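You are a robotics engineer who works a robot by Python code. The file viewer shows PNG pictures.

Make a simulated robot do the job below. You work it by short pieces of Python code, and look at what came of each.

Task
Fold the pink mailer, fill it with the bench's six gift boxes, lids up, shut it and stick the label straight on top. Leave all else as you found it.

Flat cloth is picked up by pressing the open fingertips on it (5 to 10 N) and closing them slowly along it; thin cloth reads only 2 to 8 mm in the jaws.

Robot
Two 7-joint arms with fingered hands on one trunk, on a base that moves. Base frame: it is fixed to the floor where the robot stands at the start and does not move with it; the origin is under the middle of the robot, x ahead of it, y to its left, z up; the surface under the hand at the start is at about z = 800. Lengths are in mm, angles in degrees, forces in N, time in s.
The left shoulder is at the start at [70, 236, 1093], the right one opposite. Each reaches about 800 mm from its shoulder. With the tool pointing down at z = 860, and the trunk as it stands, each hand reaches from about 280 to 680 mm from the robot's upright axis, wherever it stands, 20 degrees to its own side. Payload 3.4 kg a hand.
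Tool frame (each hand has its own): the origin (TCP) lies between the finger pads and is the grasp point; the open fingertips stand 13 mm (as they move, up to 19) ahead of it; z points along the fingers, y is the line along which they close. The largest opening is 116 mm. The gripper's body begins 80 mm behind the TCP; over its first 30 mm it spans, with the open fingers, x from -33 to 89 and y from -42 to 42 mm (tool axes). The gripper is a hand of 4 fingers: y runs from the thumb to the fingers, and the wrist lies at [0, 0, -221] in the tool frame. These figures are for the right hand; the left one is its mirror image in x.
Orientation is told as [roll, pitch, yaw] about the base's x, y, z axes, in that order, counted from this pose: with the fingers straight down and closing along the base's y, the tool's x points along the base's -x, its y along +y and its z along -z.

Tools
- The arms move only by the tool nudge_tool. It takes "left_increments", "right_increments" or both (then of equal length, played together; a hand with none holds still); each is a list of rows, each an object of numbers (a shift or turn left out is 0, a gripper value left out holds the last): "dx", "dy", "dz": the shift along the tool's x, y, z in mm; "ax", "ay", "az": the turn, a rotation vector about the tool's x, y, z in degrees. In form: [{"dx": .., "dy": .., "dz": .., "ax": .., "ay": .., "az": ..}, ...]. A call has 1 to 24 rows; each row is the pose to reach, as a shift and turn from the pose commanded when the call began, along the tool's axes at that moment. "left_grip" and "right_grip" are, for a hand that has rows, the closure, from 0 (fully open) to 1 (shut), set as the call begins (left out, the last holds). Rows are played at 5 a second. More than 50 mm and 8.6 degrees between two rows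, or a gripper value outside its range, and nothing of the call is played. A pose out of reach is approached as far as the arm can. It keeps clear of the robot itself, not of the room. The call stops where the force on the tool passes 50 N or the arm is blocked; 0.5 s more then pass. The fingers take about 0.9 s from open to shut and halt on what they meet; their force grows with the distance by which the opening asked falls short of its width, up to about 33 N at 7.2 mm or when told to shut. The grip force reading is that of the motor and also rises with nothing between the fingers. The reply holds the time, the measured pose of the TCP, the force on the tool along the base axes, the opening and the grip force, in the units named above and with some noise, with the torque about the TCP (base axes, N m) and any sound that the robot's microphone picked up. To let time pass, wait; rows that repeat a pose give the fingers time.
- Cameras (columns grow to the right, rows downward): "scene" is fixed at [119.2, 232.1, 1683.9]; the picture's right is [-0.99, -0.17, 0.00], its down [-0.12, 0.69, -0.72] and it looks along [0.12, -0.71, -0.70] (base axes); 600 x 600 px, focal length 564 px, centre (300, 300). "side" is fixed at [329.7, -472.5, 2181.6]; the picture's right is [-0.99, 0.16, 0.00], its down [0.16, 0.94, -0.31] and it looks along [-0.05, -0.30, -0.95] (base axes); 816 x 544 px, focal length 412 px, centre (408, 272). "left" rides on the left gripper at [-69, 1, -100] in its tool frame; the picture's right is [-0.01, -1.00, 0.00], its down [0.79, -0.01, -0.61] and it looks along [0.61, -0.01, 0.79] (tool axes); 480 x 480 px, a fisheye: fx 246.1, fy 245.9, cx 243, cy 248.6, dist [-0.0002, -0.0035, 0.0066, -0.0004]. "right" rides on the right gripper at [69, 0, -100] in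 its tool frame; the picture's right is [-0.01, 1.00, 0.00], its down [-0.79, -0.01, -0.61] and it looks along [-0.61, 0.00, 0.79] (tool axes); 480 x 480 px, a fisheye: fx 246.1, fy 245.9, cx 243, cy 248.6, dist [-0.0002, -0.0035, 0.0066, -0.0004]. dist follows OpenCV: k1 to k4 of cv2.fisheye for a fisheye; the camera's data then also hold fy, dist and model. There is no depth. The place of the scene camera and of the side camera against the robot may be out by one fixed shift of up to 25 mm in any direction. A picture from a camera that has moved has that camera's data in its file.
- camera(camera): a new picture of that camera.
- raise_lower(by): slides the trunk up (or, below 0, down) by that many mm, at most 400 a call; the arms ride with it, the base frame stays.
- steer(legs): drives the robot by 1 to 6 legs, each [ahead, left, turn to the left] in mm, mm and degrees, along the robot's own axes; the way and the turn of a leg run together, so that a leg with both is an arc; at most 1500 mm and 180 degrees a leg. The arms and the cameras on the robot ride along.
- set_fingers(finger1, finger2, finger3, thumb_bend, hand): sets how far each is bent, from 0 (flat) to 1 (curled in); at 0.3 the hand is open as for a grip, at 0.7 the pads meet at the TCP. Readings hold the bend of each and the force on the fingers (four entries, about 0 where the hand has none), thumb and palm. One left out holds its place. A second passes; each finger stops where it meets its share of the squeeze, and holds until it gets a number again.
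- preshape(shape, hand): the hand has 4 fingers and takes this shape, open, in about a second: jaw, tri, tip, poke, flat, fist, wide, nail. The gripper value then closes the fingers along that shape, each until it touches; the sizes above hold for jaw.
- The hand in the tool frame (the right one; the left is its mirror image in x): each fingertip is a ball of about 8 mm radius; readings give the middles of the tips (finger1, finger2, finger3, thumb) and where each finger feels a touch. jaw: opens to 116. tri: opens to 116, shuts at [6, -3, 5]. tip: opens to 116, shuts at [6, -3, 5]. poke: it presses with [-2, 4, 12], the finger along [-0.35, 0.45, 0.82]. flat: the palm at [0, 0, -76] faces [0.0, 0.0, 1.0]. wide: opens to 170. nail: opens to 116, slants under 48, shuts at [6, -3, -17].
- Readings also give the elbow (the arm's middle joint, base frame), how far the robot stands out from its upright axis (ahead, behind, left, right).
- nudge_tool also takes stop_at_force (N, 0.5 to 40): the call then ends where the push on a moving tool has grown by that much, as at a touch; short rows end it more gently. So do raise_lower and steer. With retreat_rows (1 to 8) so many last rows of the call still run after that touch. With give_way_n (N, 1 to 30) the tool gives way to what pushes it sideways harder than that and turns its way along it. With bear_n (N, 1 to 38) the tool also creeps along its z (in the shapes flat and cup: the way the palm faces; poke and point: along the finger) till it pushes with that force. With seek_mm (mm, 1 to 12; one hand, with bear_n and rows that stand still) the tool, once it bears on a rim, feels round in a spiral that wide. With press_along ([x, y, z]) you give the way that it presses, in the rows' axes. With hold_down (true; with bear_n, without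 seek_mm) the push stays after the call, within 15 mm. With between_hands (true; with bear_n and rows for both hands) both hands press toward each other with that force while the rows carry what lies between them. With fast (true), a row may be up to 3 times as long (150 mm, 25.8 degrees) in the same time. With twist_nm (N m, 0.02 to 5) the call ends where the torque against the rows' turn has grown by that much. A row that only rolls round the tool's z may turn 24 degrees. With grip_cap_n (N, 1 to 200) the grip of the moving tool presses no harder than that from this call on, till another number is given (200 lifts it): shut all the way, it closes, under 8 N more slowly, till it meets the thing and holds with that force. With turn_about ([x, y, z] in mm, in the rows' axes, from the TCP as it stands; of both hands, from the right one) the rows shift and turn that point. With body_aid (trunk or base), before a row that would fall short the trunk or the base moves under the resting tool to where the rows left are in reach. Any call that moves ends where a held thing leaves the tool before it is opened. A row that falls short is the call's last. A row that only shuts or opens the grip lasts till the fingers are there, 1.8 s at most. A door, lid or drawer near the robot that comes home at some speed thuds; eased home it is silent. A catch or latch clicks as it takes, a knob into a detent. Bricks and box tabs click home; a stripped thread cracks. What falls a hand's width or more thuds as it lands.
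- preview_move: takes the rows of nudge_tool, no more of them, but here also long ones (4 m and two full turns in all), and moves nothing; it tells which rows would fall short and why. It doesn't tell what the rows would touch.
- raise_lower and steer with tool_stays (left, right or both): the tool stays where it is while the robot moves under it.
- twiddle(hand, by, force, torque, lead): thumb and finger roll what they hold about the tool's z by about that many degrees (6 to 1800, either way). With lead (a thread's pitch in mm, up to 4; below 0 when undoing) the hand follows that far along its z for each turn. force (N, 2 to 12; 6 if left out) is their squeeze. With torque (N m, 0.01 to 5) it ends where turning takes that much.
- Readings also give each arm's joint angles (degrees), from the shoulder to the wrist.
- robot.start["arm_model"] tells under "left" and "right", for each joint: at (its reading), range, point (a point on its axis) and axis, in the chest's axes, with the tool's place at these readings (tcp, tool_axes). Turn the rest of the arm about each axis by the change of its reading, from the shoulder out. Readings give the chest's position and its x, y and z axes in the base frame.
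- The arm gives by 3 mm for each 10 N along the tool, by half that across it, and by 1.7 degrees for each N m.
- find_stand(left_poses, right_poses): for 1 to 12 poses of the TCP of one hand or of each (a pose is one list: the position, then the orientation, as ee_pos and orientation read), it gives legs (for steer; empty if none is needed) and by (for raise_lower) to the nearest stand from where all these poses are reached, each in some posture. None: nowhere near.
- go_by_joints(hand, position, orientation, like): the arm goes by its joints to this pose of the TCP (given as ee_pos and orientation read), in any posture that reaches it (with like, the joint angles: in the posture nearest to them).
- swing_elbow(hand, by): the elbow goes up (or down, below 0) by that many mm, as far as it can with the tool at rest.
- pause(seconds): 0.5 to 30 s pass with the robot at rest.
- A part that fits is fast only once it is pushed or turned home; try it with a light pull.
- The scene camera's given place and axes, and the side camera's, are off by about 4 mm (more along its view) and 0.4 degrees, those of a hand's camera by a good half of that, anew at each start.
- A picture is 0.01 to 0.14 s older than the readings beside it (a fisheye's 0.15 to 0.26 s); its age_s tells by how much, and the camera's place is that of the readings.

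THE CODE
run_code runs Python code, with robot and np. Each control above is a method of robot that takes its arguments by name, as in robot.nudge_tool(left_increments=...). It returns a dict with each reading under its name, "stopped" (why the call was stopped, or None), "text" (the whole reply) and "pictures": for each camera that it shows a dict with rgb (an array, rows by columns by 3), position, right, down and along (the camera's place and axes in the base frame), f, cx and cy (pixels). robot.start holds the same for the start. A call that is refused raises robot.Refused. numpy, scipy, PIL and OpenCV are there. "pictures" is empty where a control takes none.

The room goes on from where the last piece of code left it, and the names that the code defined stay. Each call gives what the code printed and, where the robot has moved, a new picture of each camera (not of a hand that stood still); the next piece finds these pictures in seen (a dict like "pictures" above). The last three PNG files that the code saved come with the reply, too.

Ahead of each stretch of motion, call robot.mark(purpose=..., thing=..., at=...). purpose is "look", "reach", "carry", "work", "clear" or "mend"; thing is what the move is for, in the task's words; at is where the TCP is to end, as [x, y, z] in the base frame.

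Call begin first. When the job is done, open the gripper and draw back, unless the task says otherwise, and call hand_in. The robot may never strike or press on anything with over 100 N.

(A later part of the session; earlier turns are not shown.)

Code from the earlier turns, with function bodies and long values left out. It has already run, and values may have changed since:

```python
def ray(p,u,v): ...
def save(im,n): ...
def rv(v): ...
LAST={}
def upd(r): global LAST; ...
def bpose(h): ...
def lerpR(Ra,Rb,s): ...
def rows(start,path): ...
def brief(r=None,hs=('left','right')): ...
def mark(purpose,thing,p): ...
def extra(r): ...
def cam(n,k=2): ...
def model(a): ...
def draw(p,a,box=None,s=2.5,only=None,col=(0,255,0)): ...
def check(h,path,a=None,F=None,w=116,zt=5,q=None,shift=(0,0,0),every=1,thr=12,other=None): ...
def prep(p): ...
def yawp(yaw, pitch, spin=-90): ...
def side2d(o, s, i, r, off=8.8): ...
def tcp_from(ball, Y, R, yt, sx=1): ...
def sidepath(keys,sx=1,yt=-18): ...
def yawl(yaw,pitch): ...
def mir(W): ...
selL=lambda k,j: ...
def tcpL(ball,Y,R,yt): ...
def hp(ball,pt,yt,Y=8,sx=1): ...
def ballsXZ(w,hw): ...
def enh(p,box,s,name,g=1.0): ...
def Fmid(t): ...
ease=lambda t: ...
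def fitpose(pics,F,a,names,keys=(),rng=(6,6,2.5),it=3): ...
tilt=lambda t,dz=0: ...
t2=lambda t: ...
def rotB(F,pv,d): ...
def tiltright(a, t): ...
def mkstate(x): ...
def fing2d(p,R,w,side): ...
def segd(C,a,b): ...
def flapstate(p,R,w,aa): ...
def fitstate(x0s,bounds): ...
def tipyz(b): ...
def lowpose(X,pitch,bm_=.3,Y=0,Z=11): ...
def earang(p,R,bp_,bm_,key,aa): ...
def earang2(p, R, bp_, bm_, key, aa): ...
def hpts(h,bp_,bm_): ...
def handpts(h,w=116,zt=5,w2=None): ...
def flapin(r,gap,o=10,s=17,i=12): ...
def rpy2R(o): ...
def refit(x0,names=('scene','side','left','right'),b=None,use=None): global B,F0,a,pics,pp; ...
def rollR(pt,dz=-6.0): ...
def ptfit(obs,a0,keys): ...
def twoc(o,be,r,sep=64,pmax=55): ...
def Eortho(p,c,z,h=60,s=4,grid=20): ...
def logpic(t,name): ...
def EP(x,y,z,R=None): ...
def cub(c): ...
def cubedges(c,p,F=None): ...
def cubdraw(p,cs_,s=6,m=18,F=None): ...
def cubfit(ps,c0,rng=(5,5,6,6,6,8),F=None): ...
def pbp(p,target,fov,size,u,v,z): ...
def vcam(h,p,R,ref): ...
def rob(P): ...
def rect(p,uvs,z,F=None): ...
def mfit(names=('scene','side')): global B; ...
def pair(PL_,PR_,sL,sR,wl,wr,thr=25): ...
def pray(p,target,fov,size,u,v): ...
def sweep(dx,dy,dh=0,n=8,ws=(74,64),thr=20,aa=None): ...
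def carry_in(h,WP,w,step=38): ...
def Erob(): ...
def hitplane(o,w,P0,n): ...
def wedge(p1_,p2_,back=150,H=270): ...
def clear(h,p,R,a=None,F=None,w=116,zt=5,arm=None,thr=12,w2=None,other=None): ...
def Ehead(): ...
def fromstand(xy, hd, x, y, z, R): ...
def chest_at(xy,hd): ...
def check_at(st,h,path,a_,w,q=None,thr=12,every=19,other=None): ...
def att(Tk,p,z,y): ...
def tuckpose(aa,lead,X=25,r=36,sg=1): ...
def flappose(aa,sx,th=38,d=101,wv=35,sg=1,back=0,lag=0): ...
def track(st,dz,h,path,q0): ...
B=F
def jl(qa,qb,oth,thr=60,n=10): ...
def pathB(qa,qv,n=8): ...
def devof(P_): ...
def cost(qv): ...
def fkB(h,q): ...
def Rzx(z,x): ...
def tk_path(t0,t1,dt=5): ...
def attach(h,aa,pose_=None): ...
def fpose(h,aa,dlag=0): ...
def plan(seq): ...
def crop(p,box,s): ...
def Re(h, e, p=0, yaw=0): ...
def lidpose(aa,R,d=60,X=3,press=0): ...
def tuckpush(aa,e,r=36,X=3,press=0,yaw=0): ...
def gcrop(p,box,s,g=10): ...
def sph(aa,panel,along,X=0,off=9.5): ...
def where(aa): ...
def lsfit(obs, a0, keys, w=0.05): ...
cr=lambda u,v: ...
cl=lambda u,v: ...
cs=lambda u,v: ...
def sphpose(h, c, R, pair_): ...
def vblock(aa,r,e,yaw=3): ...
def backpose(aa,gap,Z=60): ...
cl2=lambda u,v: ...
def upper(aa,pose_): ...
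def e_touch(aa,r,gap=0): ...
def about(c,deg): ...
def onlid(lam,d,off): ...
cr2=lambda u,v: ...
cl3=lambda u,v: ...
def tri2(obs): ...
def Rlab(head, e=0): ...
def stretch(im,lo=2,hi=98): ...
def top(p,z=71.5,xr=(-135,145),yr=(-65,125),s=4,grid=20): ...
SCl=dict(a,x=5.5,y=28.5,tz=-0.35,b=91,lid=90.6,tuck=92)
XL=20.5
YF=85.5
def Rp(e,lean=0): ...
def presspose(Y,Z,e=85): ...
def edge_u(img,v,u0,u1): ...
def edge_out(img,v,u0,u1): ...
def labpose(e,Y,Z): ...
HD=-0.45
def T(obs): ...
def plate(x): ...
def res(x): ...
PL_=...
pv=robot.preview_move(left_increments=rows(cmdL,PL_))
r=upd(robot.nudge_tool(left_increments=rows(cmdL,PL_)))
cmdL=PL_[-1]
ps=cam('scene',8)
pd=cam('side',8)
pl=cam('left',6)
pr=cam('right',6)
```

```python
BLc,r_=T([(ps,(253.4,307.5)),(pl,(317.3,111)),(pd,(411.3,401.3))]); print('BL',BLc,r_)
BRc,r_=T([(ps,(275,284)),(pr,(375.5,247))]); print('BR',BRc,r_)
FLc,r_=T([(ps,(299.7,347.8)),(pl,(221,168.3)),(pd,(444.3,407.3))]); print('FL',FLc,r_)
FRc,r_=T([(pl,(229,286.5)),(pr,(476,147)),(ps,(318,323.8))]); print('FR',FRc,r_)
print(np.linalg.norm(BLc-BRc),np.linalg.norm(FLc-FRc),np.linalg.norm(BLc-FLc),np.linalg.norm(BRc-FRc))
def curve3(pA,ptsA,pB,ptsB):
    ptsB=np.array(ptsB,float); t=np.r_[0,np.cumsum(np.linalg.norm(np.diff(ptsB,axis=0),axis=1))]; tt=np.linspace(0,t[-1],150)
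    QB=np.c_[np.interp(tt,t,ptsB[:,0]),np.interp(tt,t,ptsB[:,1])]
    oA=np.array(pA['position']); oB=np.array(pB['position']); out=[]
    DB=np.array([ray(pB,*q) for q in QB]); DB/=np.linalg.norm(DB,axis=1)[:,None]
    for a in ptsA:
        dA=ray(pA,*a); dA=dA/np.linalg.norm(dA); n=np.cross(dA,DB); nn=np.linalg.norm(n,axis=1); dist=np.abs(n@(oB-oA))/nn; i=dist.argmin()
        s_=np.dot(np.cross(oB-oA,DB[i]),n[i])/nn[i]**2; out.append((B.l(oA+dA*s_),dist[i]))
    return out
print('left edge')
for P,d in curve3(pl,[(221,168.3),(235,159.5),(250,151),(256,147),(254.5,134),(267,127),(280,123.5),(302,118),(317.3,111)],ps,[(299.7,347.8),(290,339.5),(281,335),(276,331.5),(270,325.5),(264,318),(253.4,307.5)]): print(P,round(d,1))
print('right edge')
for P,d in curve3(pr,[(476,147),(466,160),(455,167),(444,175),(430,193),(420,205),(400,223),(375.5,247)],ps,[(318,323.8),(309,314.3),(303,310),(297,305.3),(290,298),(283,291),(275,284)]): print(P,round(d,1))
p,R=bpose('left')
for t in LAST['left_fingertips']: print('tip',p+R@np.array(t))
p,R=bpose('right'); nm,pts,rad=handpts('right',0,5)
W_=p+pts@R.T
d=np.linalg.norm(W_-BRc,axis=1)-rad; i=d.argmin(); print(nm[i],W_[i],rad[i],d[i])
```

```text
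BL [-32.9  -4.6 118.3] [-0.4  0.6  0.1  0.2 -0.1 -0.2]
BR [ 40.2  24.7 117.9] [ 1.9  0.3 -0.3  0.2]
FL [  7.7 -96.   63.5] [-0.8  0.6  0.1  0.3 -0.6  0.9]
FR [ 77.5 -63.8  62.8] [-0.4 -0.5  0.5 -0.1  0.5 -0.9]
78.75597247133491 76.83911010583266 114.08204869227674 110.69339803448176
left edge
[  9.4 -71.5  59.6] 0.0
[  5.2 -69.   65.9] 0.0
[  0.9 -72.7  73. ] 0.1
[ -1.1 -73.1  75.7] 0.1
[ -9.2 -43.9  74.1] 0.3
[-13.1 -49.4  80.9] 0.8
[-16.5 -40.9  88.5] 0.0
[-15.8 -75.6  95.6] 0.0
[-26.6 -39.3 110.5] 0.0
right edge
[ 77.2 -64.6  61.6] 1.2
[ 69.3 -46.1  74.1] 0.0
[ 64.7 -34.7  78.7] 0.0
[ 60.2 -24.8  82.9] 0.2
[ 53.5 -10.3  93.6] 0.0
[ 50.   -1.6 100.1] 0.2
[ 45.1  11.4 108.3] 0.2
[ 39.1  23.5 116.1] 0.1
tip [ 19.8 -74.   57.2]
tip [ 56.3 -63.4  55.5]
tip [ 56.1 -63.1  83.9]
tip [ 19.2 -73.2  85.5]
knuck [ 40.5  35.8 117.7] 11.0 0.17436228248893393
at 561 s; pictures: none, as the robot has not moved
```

```python
for i in range(2):
    r=upd(robot.pause(seconds=0.8)); extra(r); brief()
    print(LAST['left_fingertips'], LAST['left_torque'], [ (k,np.array(r[k])@B.R) for k in r if 'mean' in k])
pl2=cam('left',6); pr2=cam('right',6)
save(np.hstack([gcrop(pl,(200,100,330,300),5),gcrop(pl2,(200,100,330,300),5)]),'a.png')
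save(gcrop(pl2,(150,200,290,350),7),'b.png')
```

```text
>> left_touch: [-, [21.8, 13.9, 8.7], -, -]
left p [ 38.7 -72.7  70.8] z [-0.26, 0.96, -0.06] x [0.97, 0.26, -0.0] F [ 0.1 -0.5 -0.6] w 13.1 gf 0.1 ff [0.0, 2.0, 0.1, 0.1, 0.1, 0.0] q [44, 1, -103, 88, -39, -112, -76]
right p [21.8 75.6 85. ] z [0.0, 0.09, -1.0] x [1.0, -0.01, 0.0] F [0.6 0.6 1.2] w 0.1 gf 25.5 ff [0.1, 0.1, 0.0, 0.0, 0.0, 0.0] q [80, -3, -82, 41, 73, -84, -136]
[[-18.8, 13.5, 4.4], [19.3, 15.2, 5.3], [19.1, -13.2, 3.8], [-19.1, -14.8, 3.5]] [0.04, -0.01, -0.08] [('left_mean force', array([ 0.3, -1.3, -0.2])), ('right_mean force', array([0.1, 0.2, 1.6]))]
  >> left_touch: [-, [21.0, 11.3, 6.7], -, -]
left p [ 38.6 -72.5  70.8] z [-0.26, 0.96, -0.06] x [0.97, 0.26, -0.0] F [ 0.7 -0.4  0.2] w 12.7 gf 0.1 ff [0.1, 1.5, 0.0, 0.1, 0.0, 0.1] q [44, 1, -103, 88, -39, -112, -76]
right p [21.8 75.6 85. ] z [0.0, 0.09, -1.0] x [1.0, -0.01, 0.0] F [-0.6  0.6  1.9] w 0.1 gf 25.1 ff [0.0, 0.1, 0.1, 0.1, 0.0, 0.0] q [80, -3, -82, 41, 73, -84, -136]
[[-18.8, 13.5, 4.4], [18.7, 13.3, 4.7], [19.1, -13.2, 3.8], [-19.1, -14.8, 3.5]] [0.02, 0.0, 0.0] [('left_mean force', array([ 0.1, -0.8, -0.5])), ('right_mean force', array([ 0.1, -0. ,  1.9]))]
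at 563 s; pictures: scene, side, a.png, b.png
```

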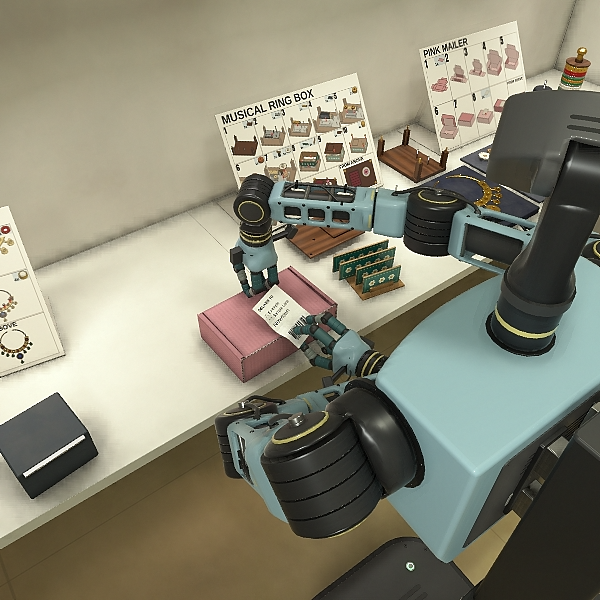

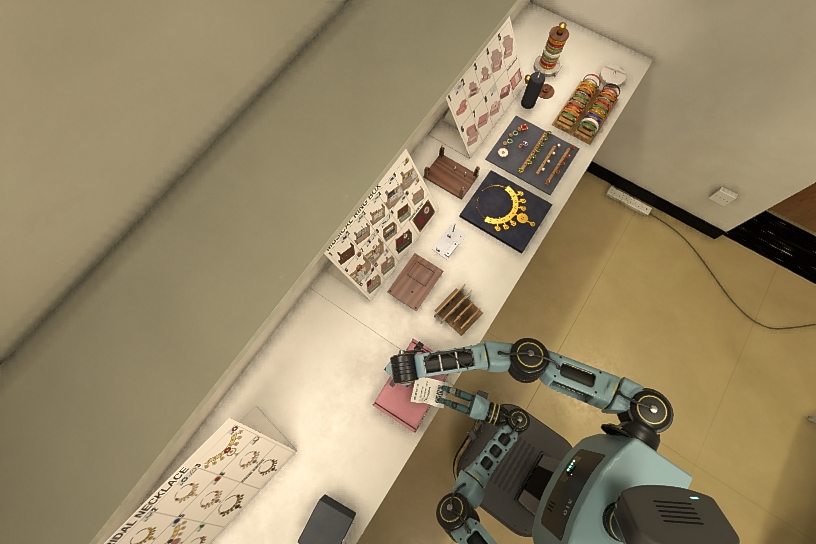

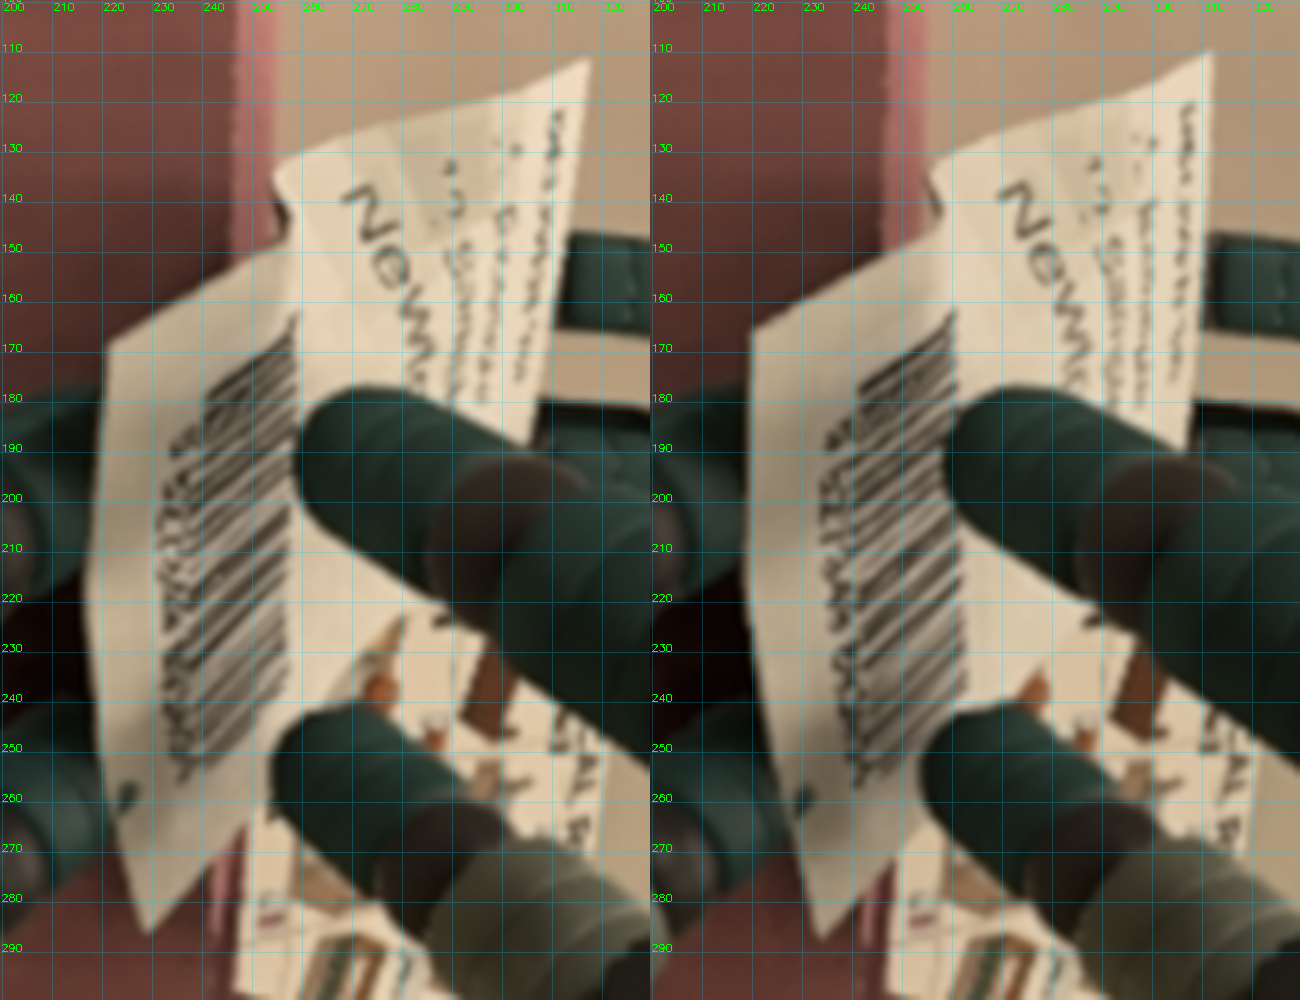

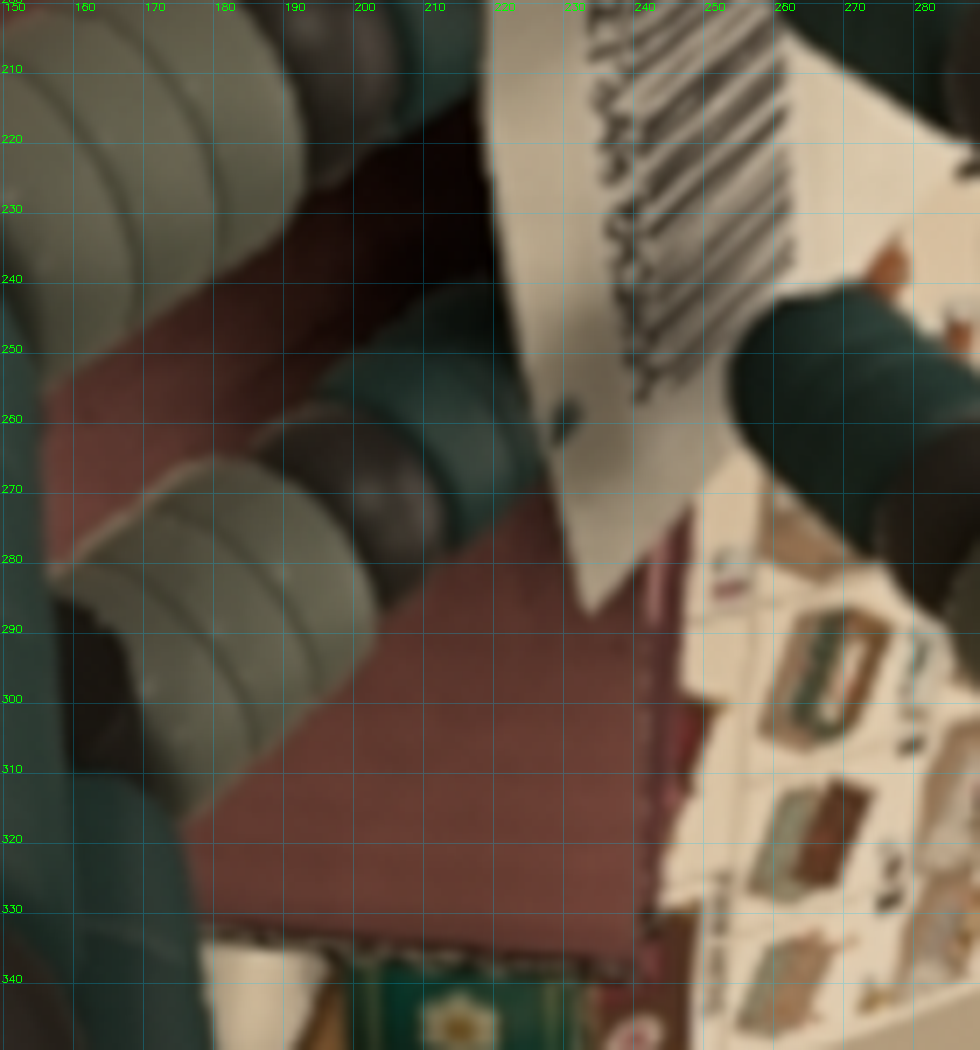

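```python
cmdL=bpose('left'); cmdR=bpose('right')
mark('mend','label',cmdL[0])
r=upd(robot.nudge_tool(left_increments=[{'dz':0.0}],left_grip=1.0,grip_cap_n=15)); extra(r); brief()
print(LAST['left_fingertips'])
ps=cam('scene',4); pd=cam('side',4); pl=cam('left',2); pr=cam('right',2)
save(gcrop(ps,(200,230,380,410),5),'a.png')
save(crop(pl,(0,0,480,480),2),'b.png')
save(crop(pr,(0,0,480,480),2),'c.png')
```

```text
>> left_touch: [[-19.1, 0.0, 1.3], [18.9, 1.7, 2.4], [18.7, 1.6, 4.4], [-18.8, -1.0, 3.3]]
left p [ 38.6 -72.1  71.3] z [-0.26, 0.96, -0.06] x [0.97, 0.26, 0.0] F [-0.4 -0.8  2.8] w 2.8 gf 15.2 ff [11.7, 10.9, 12.9, 0.0, 11.9, 0.0] q [44, 1, -103, 88, -39, -112, -76]
right p [21.9 75.5 85. ] z [0.0, 0.09, -1.0] x [1.0, -0.01, 0.0] F [ 0.1 -0.8  2.3] w 0.1 gf 24.5 ff [0.0, 0.1, 0.0, 0.0, 0.1, 0.0] q [80, -3, -82, 41, 73, -84, -136]
[[-18.6, 5.0, 3.0], [19.1, 6.9, 2.5], [19.1, -4.8, 4.1], [-19.1, -5.8, 2.9]]
at 564 s; pictures: scene, left, side, a.png, b.png, c.png
```

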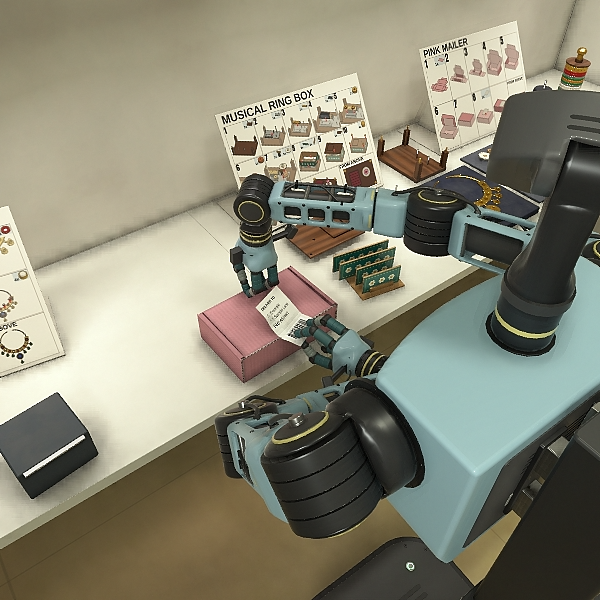

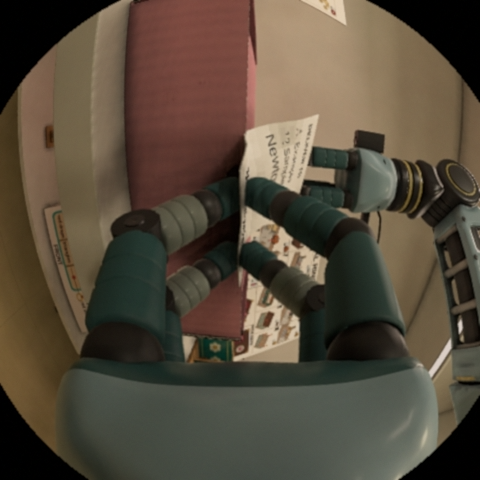

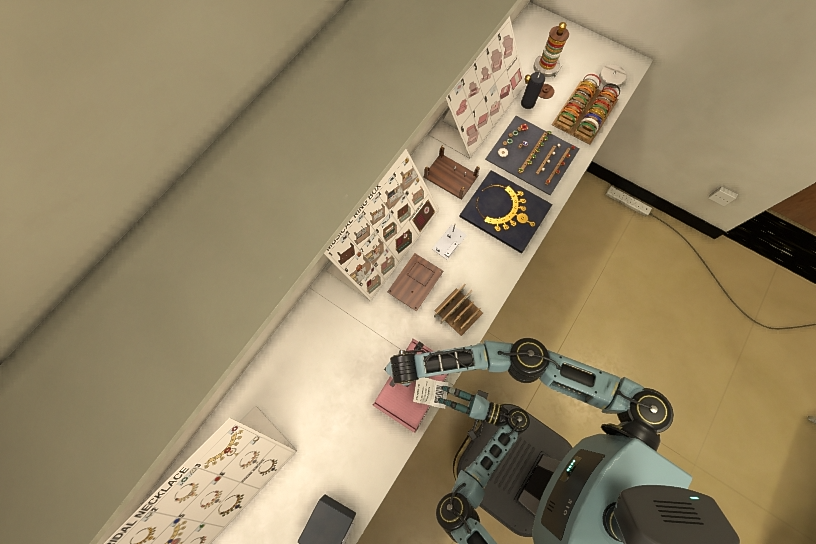

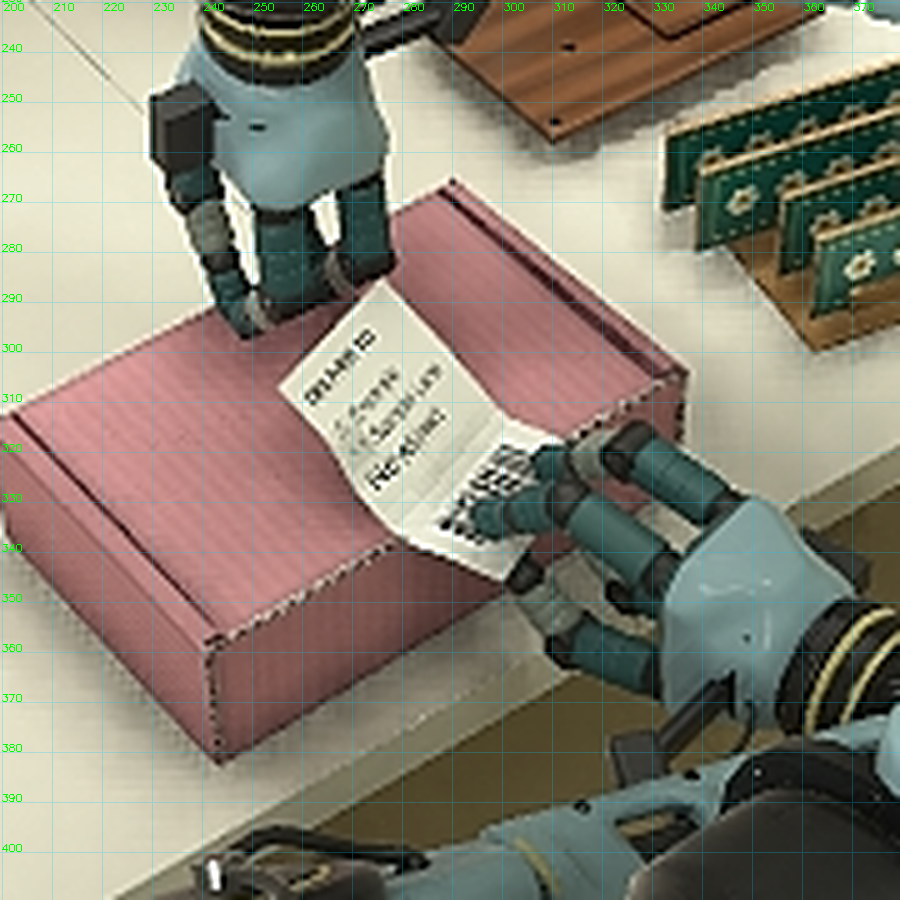

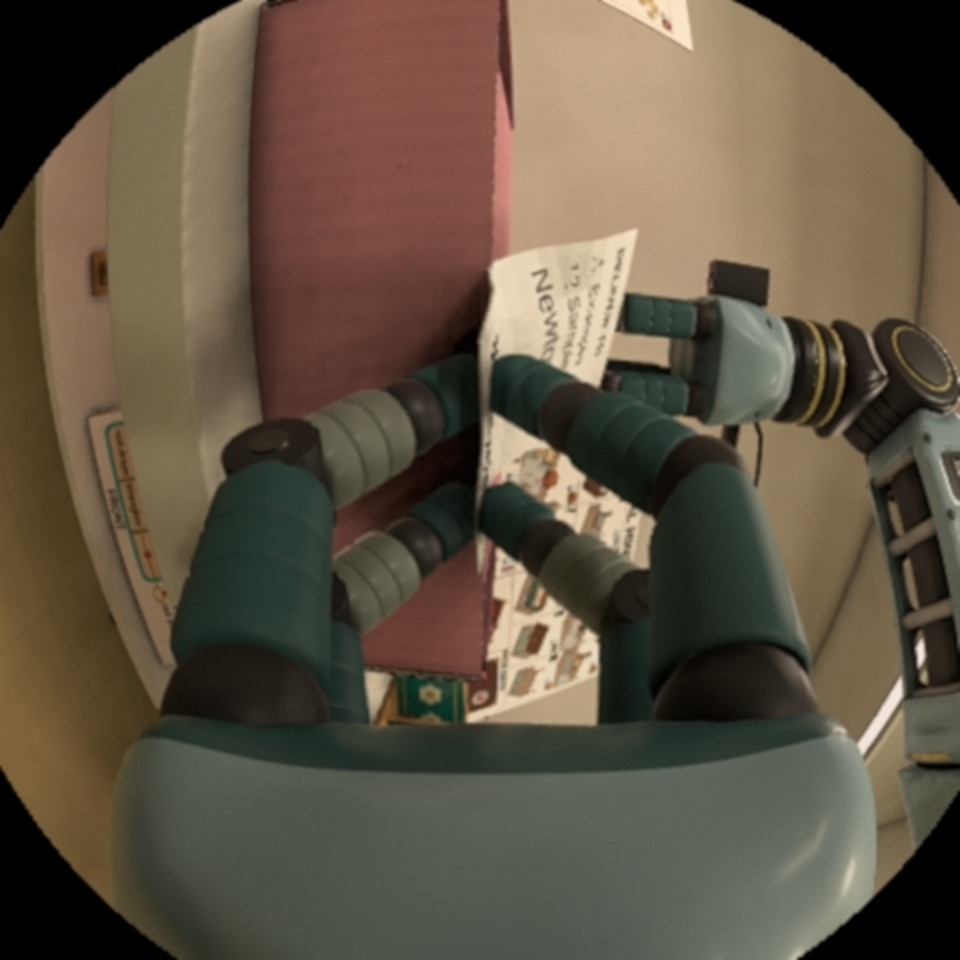

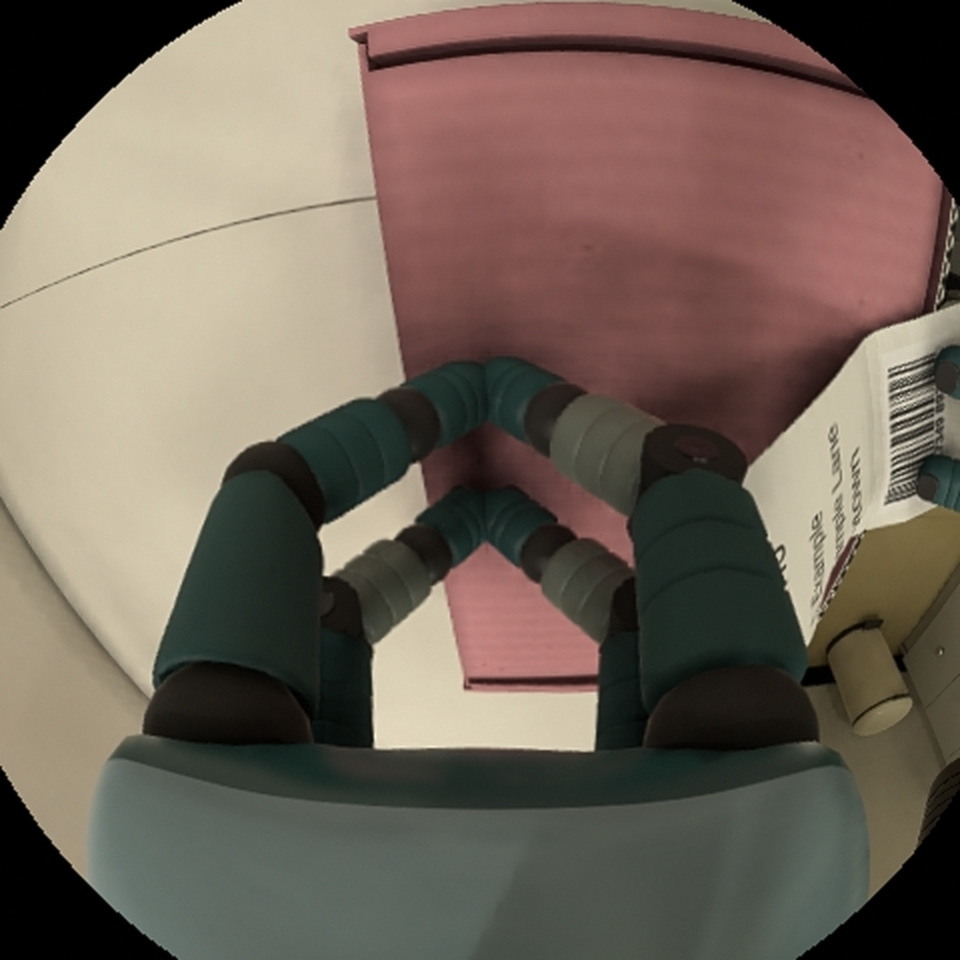

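```python
for n in ('hov','tch','fin','hovR','tack'):
    v=globals()[n]; print(n,np.round(v[0],1),np.round(v[1][:,2],3))
print(HD,XL,YF)
SC2=dict(SCl,x=13.4,y=18.3,tz=3.7)
M,_=model(SC2); print(M['lid'],M['sl'],M['sr'],M['f'],M['b'])
only=['lid','sl','sr','f','b','ol','or']
save(draw(ps,SC2,(185,255,350,395),6,only),'a.png')
save(draw(pd,SC2,(365,330,460,440),8,only),'b.png')
save(draw(pr,SC2,(120,0,480,380),3,only),'c.png')
```

```text
hov [ 20.8  -5.6 135. ] [ 0.   1.  -0.3]
tch [ 20.8  -5.6 119.7] [ 0.   1.  -0.3]
fin [ 20.7 -13.8 100.5] [ 0.   0.8 -0.5]
hovR [ 20.5  83.6 150.5] [ 0.   0.1 -1. ]
tack [20.5 73.6 84.2] [ 0.   0.1 -1. ]
-0.45 20.5 85.5
[[113.5  97.2  70.5]
 [122.9 -47.6  66.4]
 [-86.7 -61.2  66.4]
 [-96.   83.7  70.5]] [[-106.9   81.7   70.7]
 [-100.5   82.1   70.7]
 [ -91.3  -59.6   70.7]
 [ -97.8  -60.    70.7]] [[124.6  96.6  70.7]
 [118.1  96.2  70.7]
 [127.3 -45.5  70.7]
 [133.7 -45.1  70.7]] [[129.9 -47.8   2.2]
 [130.2 -53.1  70.1]
 [-93.3 -67.5  70.1]
 [-93.6 -62.3   2.2]] [[ 120.4   98.9    2.2]
 [ 120.5   97.7   70.3]
 [-103.    83.2   70.3]
 [-103.1   84.4    2.2]]
at 564 s; pictures: a.png, b.png, c.png
```

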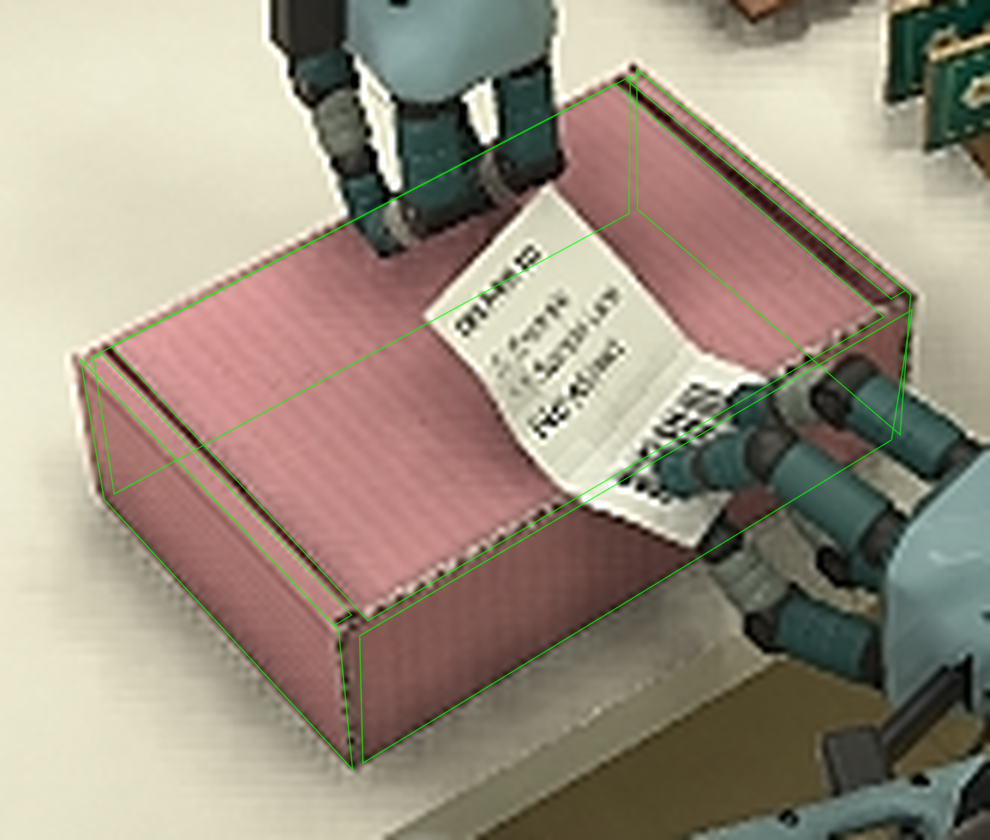

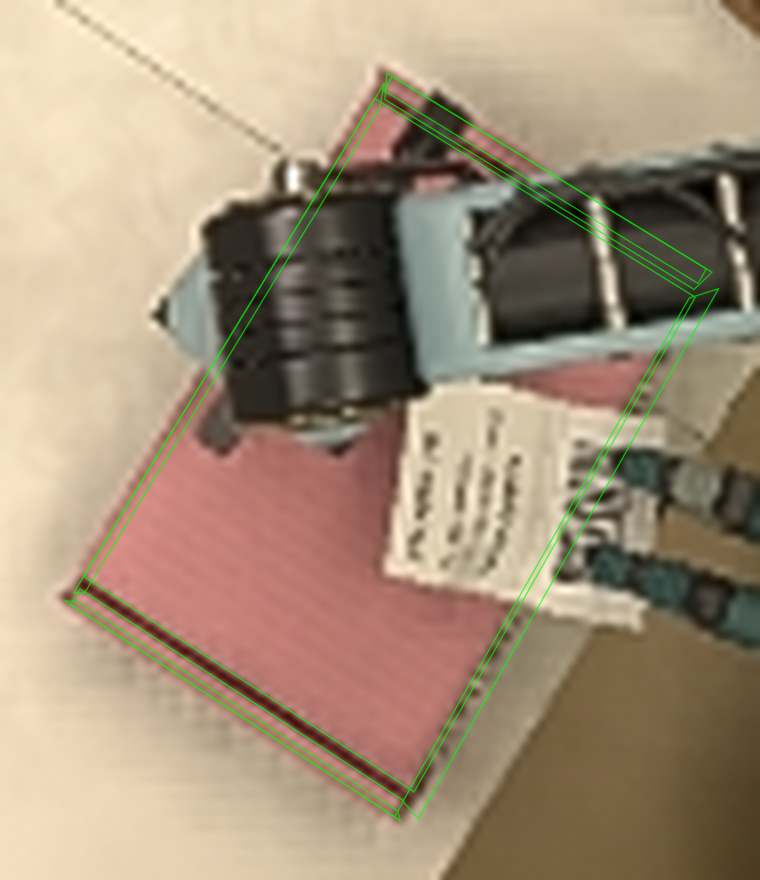

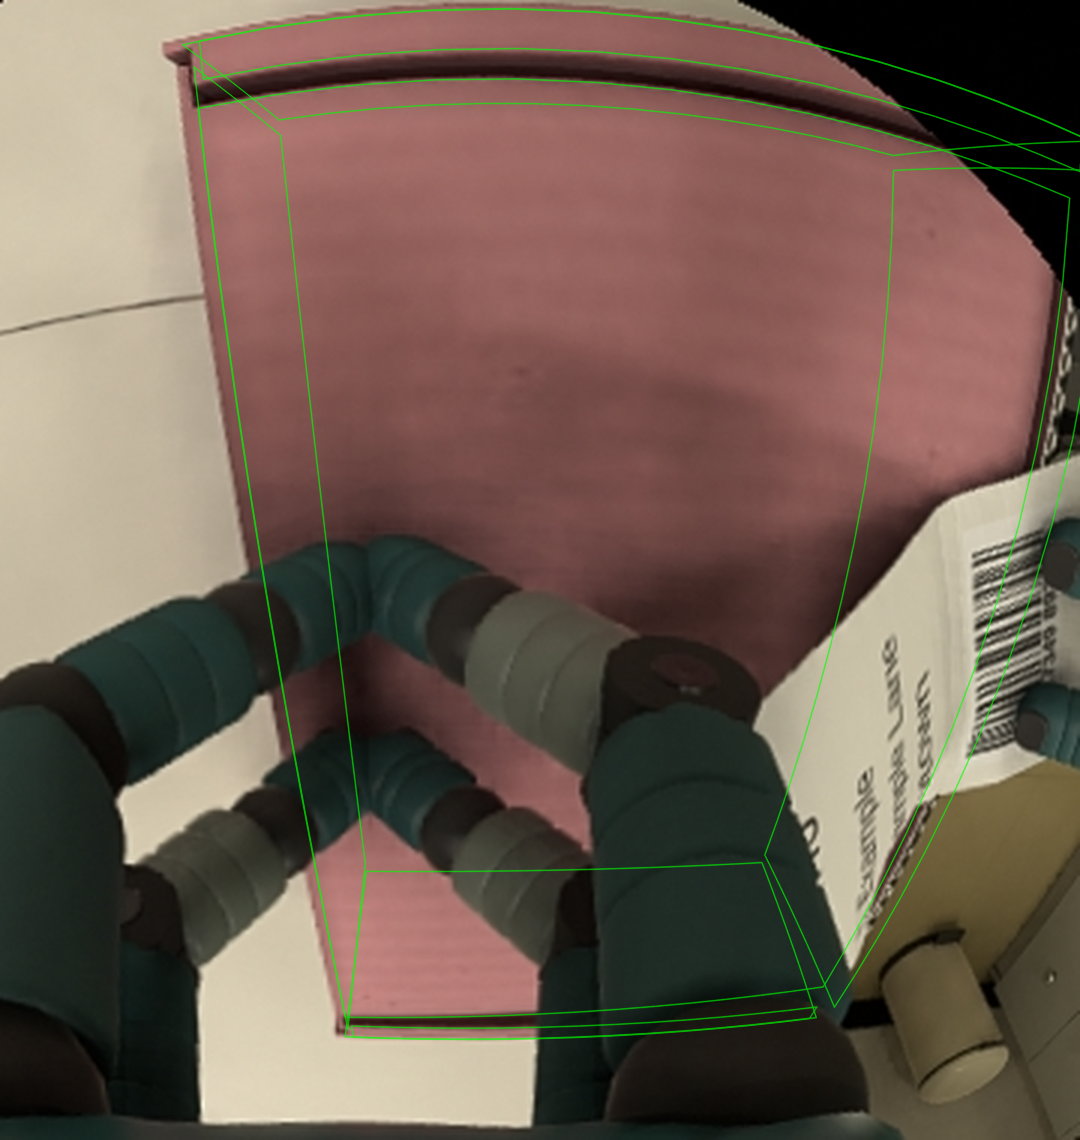

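```python
BXc=np.array([13.2,19.3,0]); BXa=3.7
SC2=dict(SCl,x=BXc[0],y=BXc[1],tz=BXa,f=90)
def bl(p,R): Rz=rv([0,0,BXa]); return (BXc+Rz@np.array(p,float),Rz@R)
def lb(p): return rv([0,0,BXa]).T@(np.array(p,float)-BXc)
SKW=8.0; XL2=14.0
def lab2(e,y,Z,x=None): return bl([XL2 if x is None else x,y,Z],Rlab(0,e)@rv([0,SKW,0]))
def Rp2(e=85,lean=0): return rv([0,lean,0])@rv([90-e,0,0])@yawp(90,0)
def press2(y,Z,e=85,x=None): R=Rp2(e); return bl(np.array([XL2+0.5 if x is None else x,y,Z])-R@[0,0,4.5],R)
hov2=lab2(15,-35,135); hovR2=press2(54.5,146)
print(hov2[0],np.round(hov2[1],2),hovR2[0])
cmdL=(cmdL[0],cmdL[1])
R_a=lerpR(cmdL[1],hov2[1],0.1); R_b=lerpR(cmdL[1],hov2[1],0.35); R_c=lerpR(cmdL[1],hov2[1],0.7)
WL=[(np.array([38.6,-73.5,80]),cmdL[1]),(np.array([38,-73,95]),R_a),(np.array([36,-64,116]),R_b),(np.array([32,-42,131]),R_c),hov2]
WR=[(np.array([22,81,91.5]),cmdR[1]),(np.array([22,95,101]),cmdR[1]),(np.array([23,100,122]),lerpR(cmdR[1],hovR2[1],0.4)),(np.array([24,90,142]),lerpR(cmdR[1],hovR2[1],0.8)),hovR2]
def sub(start,W,k=2):
    out=[]; a=start
    for b in W:
        for i in range(1,k+1): out.append((a[0]+(b[0]-a[0])*i/k,lerpR(a[1],b[1],i/k)))
        a=b
    return out
PL_=sub(cmdL,WL); PR_=sub(cmdR,WR)
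check('left',PL_,SC2,w=0,thr=6,every=3); check('right',PR_,SC2,w=0,thr=4,every=3)
pair(PL_,PR_,cmdL,cmdR,0,0,30)
print(robot.preview_move(left_increments=rows(cmdL,PL_),right_increments=rows(cmdR,PR_))['text'])
```

```text
[ 29.4 -14.7 135. ] [[ 1.   0.   0.1]
 [-0.1 -0.3  1. ]
 [ 0.  -1.  -0.3]] [ 24.2  74.2 150.5]
0 [ 39. -73.  75.] [44, 1, -103, 89, -39, -112, -77]  {'tip-f': 3, 'tip-lid': 4, 'tip-tuck': 4}
1 [ 39. -74.  80.] [44, 1, -103, 90, -38, -113, -78]  {'tip-f': 4, 'tip-lid': 5, 'tip-tuck': 5}
3 [ 38. -73.  95.] [46, 3, -102, 95, -37, -112, -80]  {}
6 [ 34. -53. 124.] [51, 12, -98, 108, -31, -104, -85]  {}
9 [ 29. -15. 135.] [56, 21, -94, 113, -21, -89, -87]  {}
0 [22. 78. 88.] [80, -3, -81, 40, 73, -85, -137]  {'tip-lid': 4}
3 [ 22.  95. 101.] [83, -11, -80, 25, 74, -84, -145]  {}
6 [ 24.  95. 132.] [85, -9, -79, 29, 75, -87, -146]  {}
9 [ 24.  74. 150.] [85, 0, -79, 46, 76, -91, -139]  {}
hand-hand {}
every row is in reach
left fingertips at the last pose, as now bent (base frame): [[282.0, -515.0, 928.0], [253.0, -540.0, 928.0], [256.0, -543.0, 938.0], [284.0, -517.0, 939.0]]
right fingertips at the last pose, as now bent (base frame): [[319.0, -594.0, 944.0], [344.0, -565.0, 945.0], [351.0, -571.0, 946.0], [326.0, -599.0, 947.0]]
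at 564 s; pictures: scene, side
```

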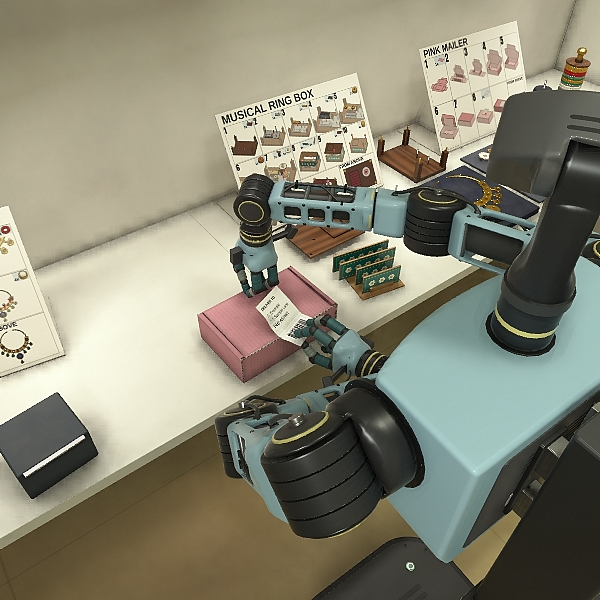

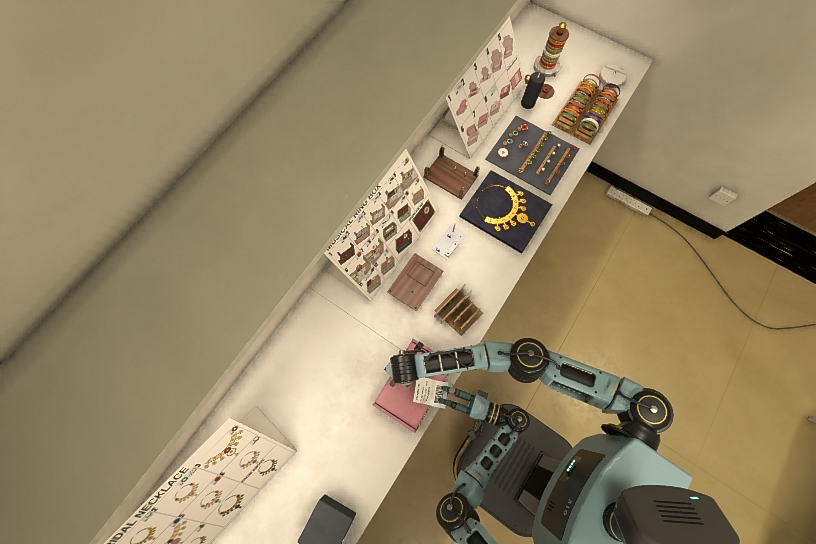

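```python
mark('mend','label',PL_[3][0])
r=upd(robot.nudge_tool(left_increments=rows(cmdL,PL_[:4]),right_increments=rows(cmdR,PR_[:4]),stop_at_force=5)); extra(r); brief()
if r['stopped']: cmdL=bpose('left'); cmdR=bpose('right')
else: cmdL=PL_[3]; cmdR=PR_[3]
ps=cam('scene',4); pd=cam('side',4); pl=cam('left',2); pr=cam('right',2)
save(draw(ps,SC2,(185,240,365,400),5,only),'a.png')
save(crop(pl,(0,0,480,480),2),'b.png')
save(crop(pr,(0,0,480,480),2),'c.png')
```

```text
>> left_touch: [[-19.7, -0.1, 2.4], [19.0, 2.2, 3.0], [19.7, 2.3, 4.5], [-19.4, -0.5, 3.0]]
left p [ 38.3 -71.5  93.5] z [-0.22, 0.97, -0.08] x [0.97, 0.22, 0.01] F [0.5 0.1 0. ] w 2.9 gf 15.6 ff [11.6, 11.9, 11.8, 0.0, 12.0, 0.1] q [41, 5, -97, 96, -44, -109, -84]
right p [ 20.3  95.4 100.5] z [-0.0, 0.08, -1.0] x [1.0, -0.01, -0.0] F [ 0.7 -0.   0.1] w 0.1 gf 24.8 ff [0.1, 0.0, 0.0, 0.0, 0.0, 0.0] q [83, -12, -80, 23, 74, -84, -145]
at 566 s; pictures: scene, right, left, side, a.png, b.png, c.png
```

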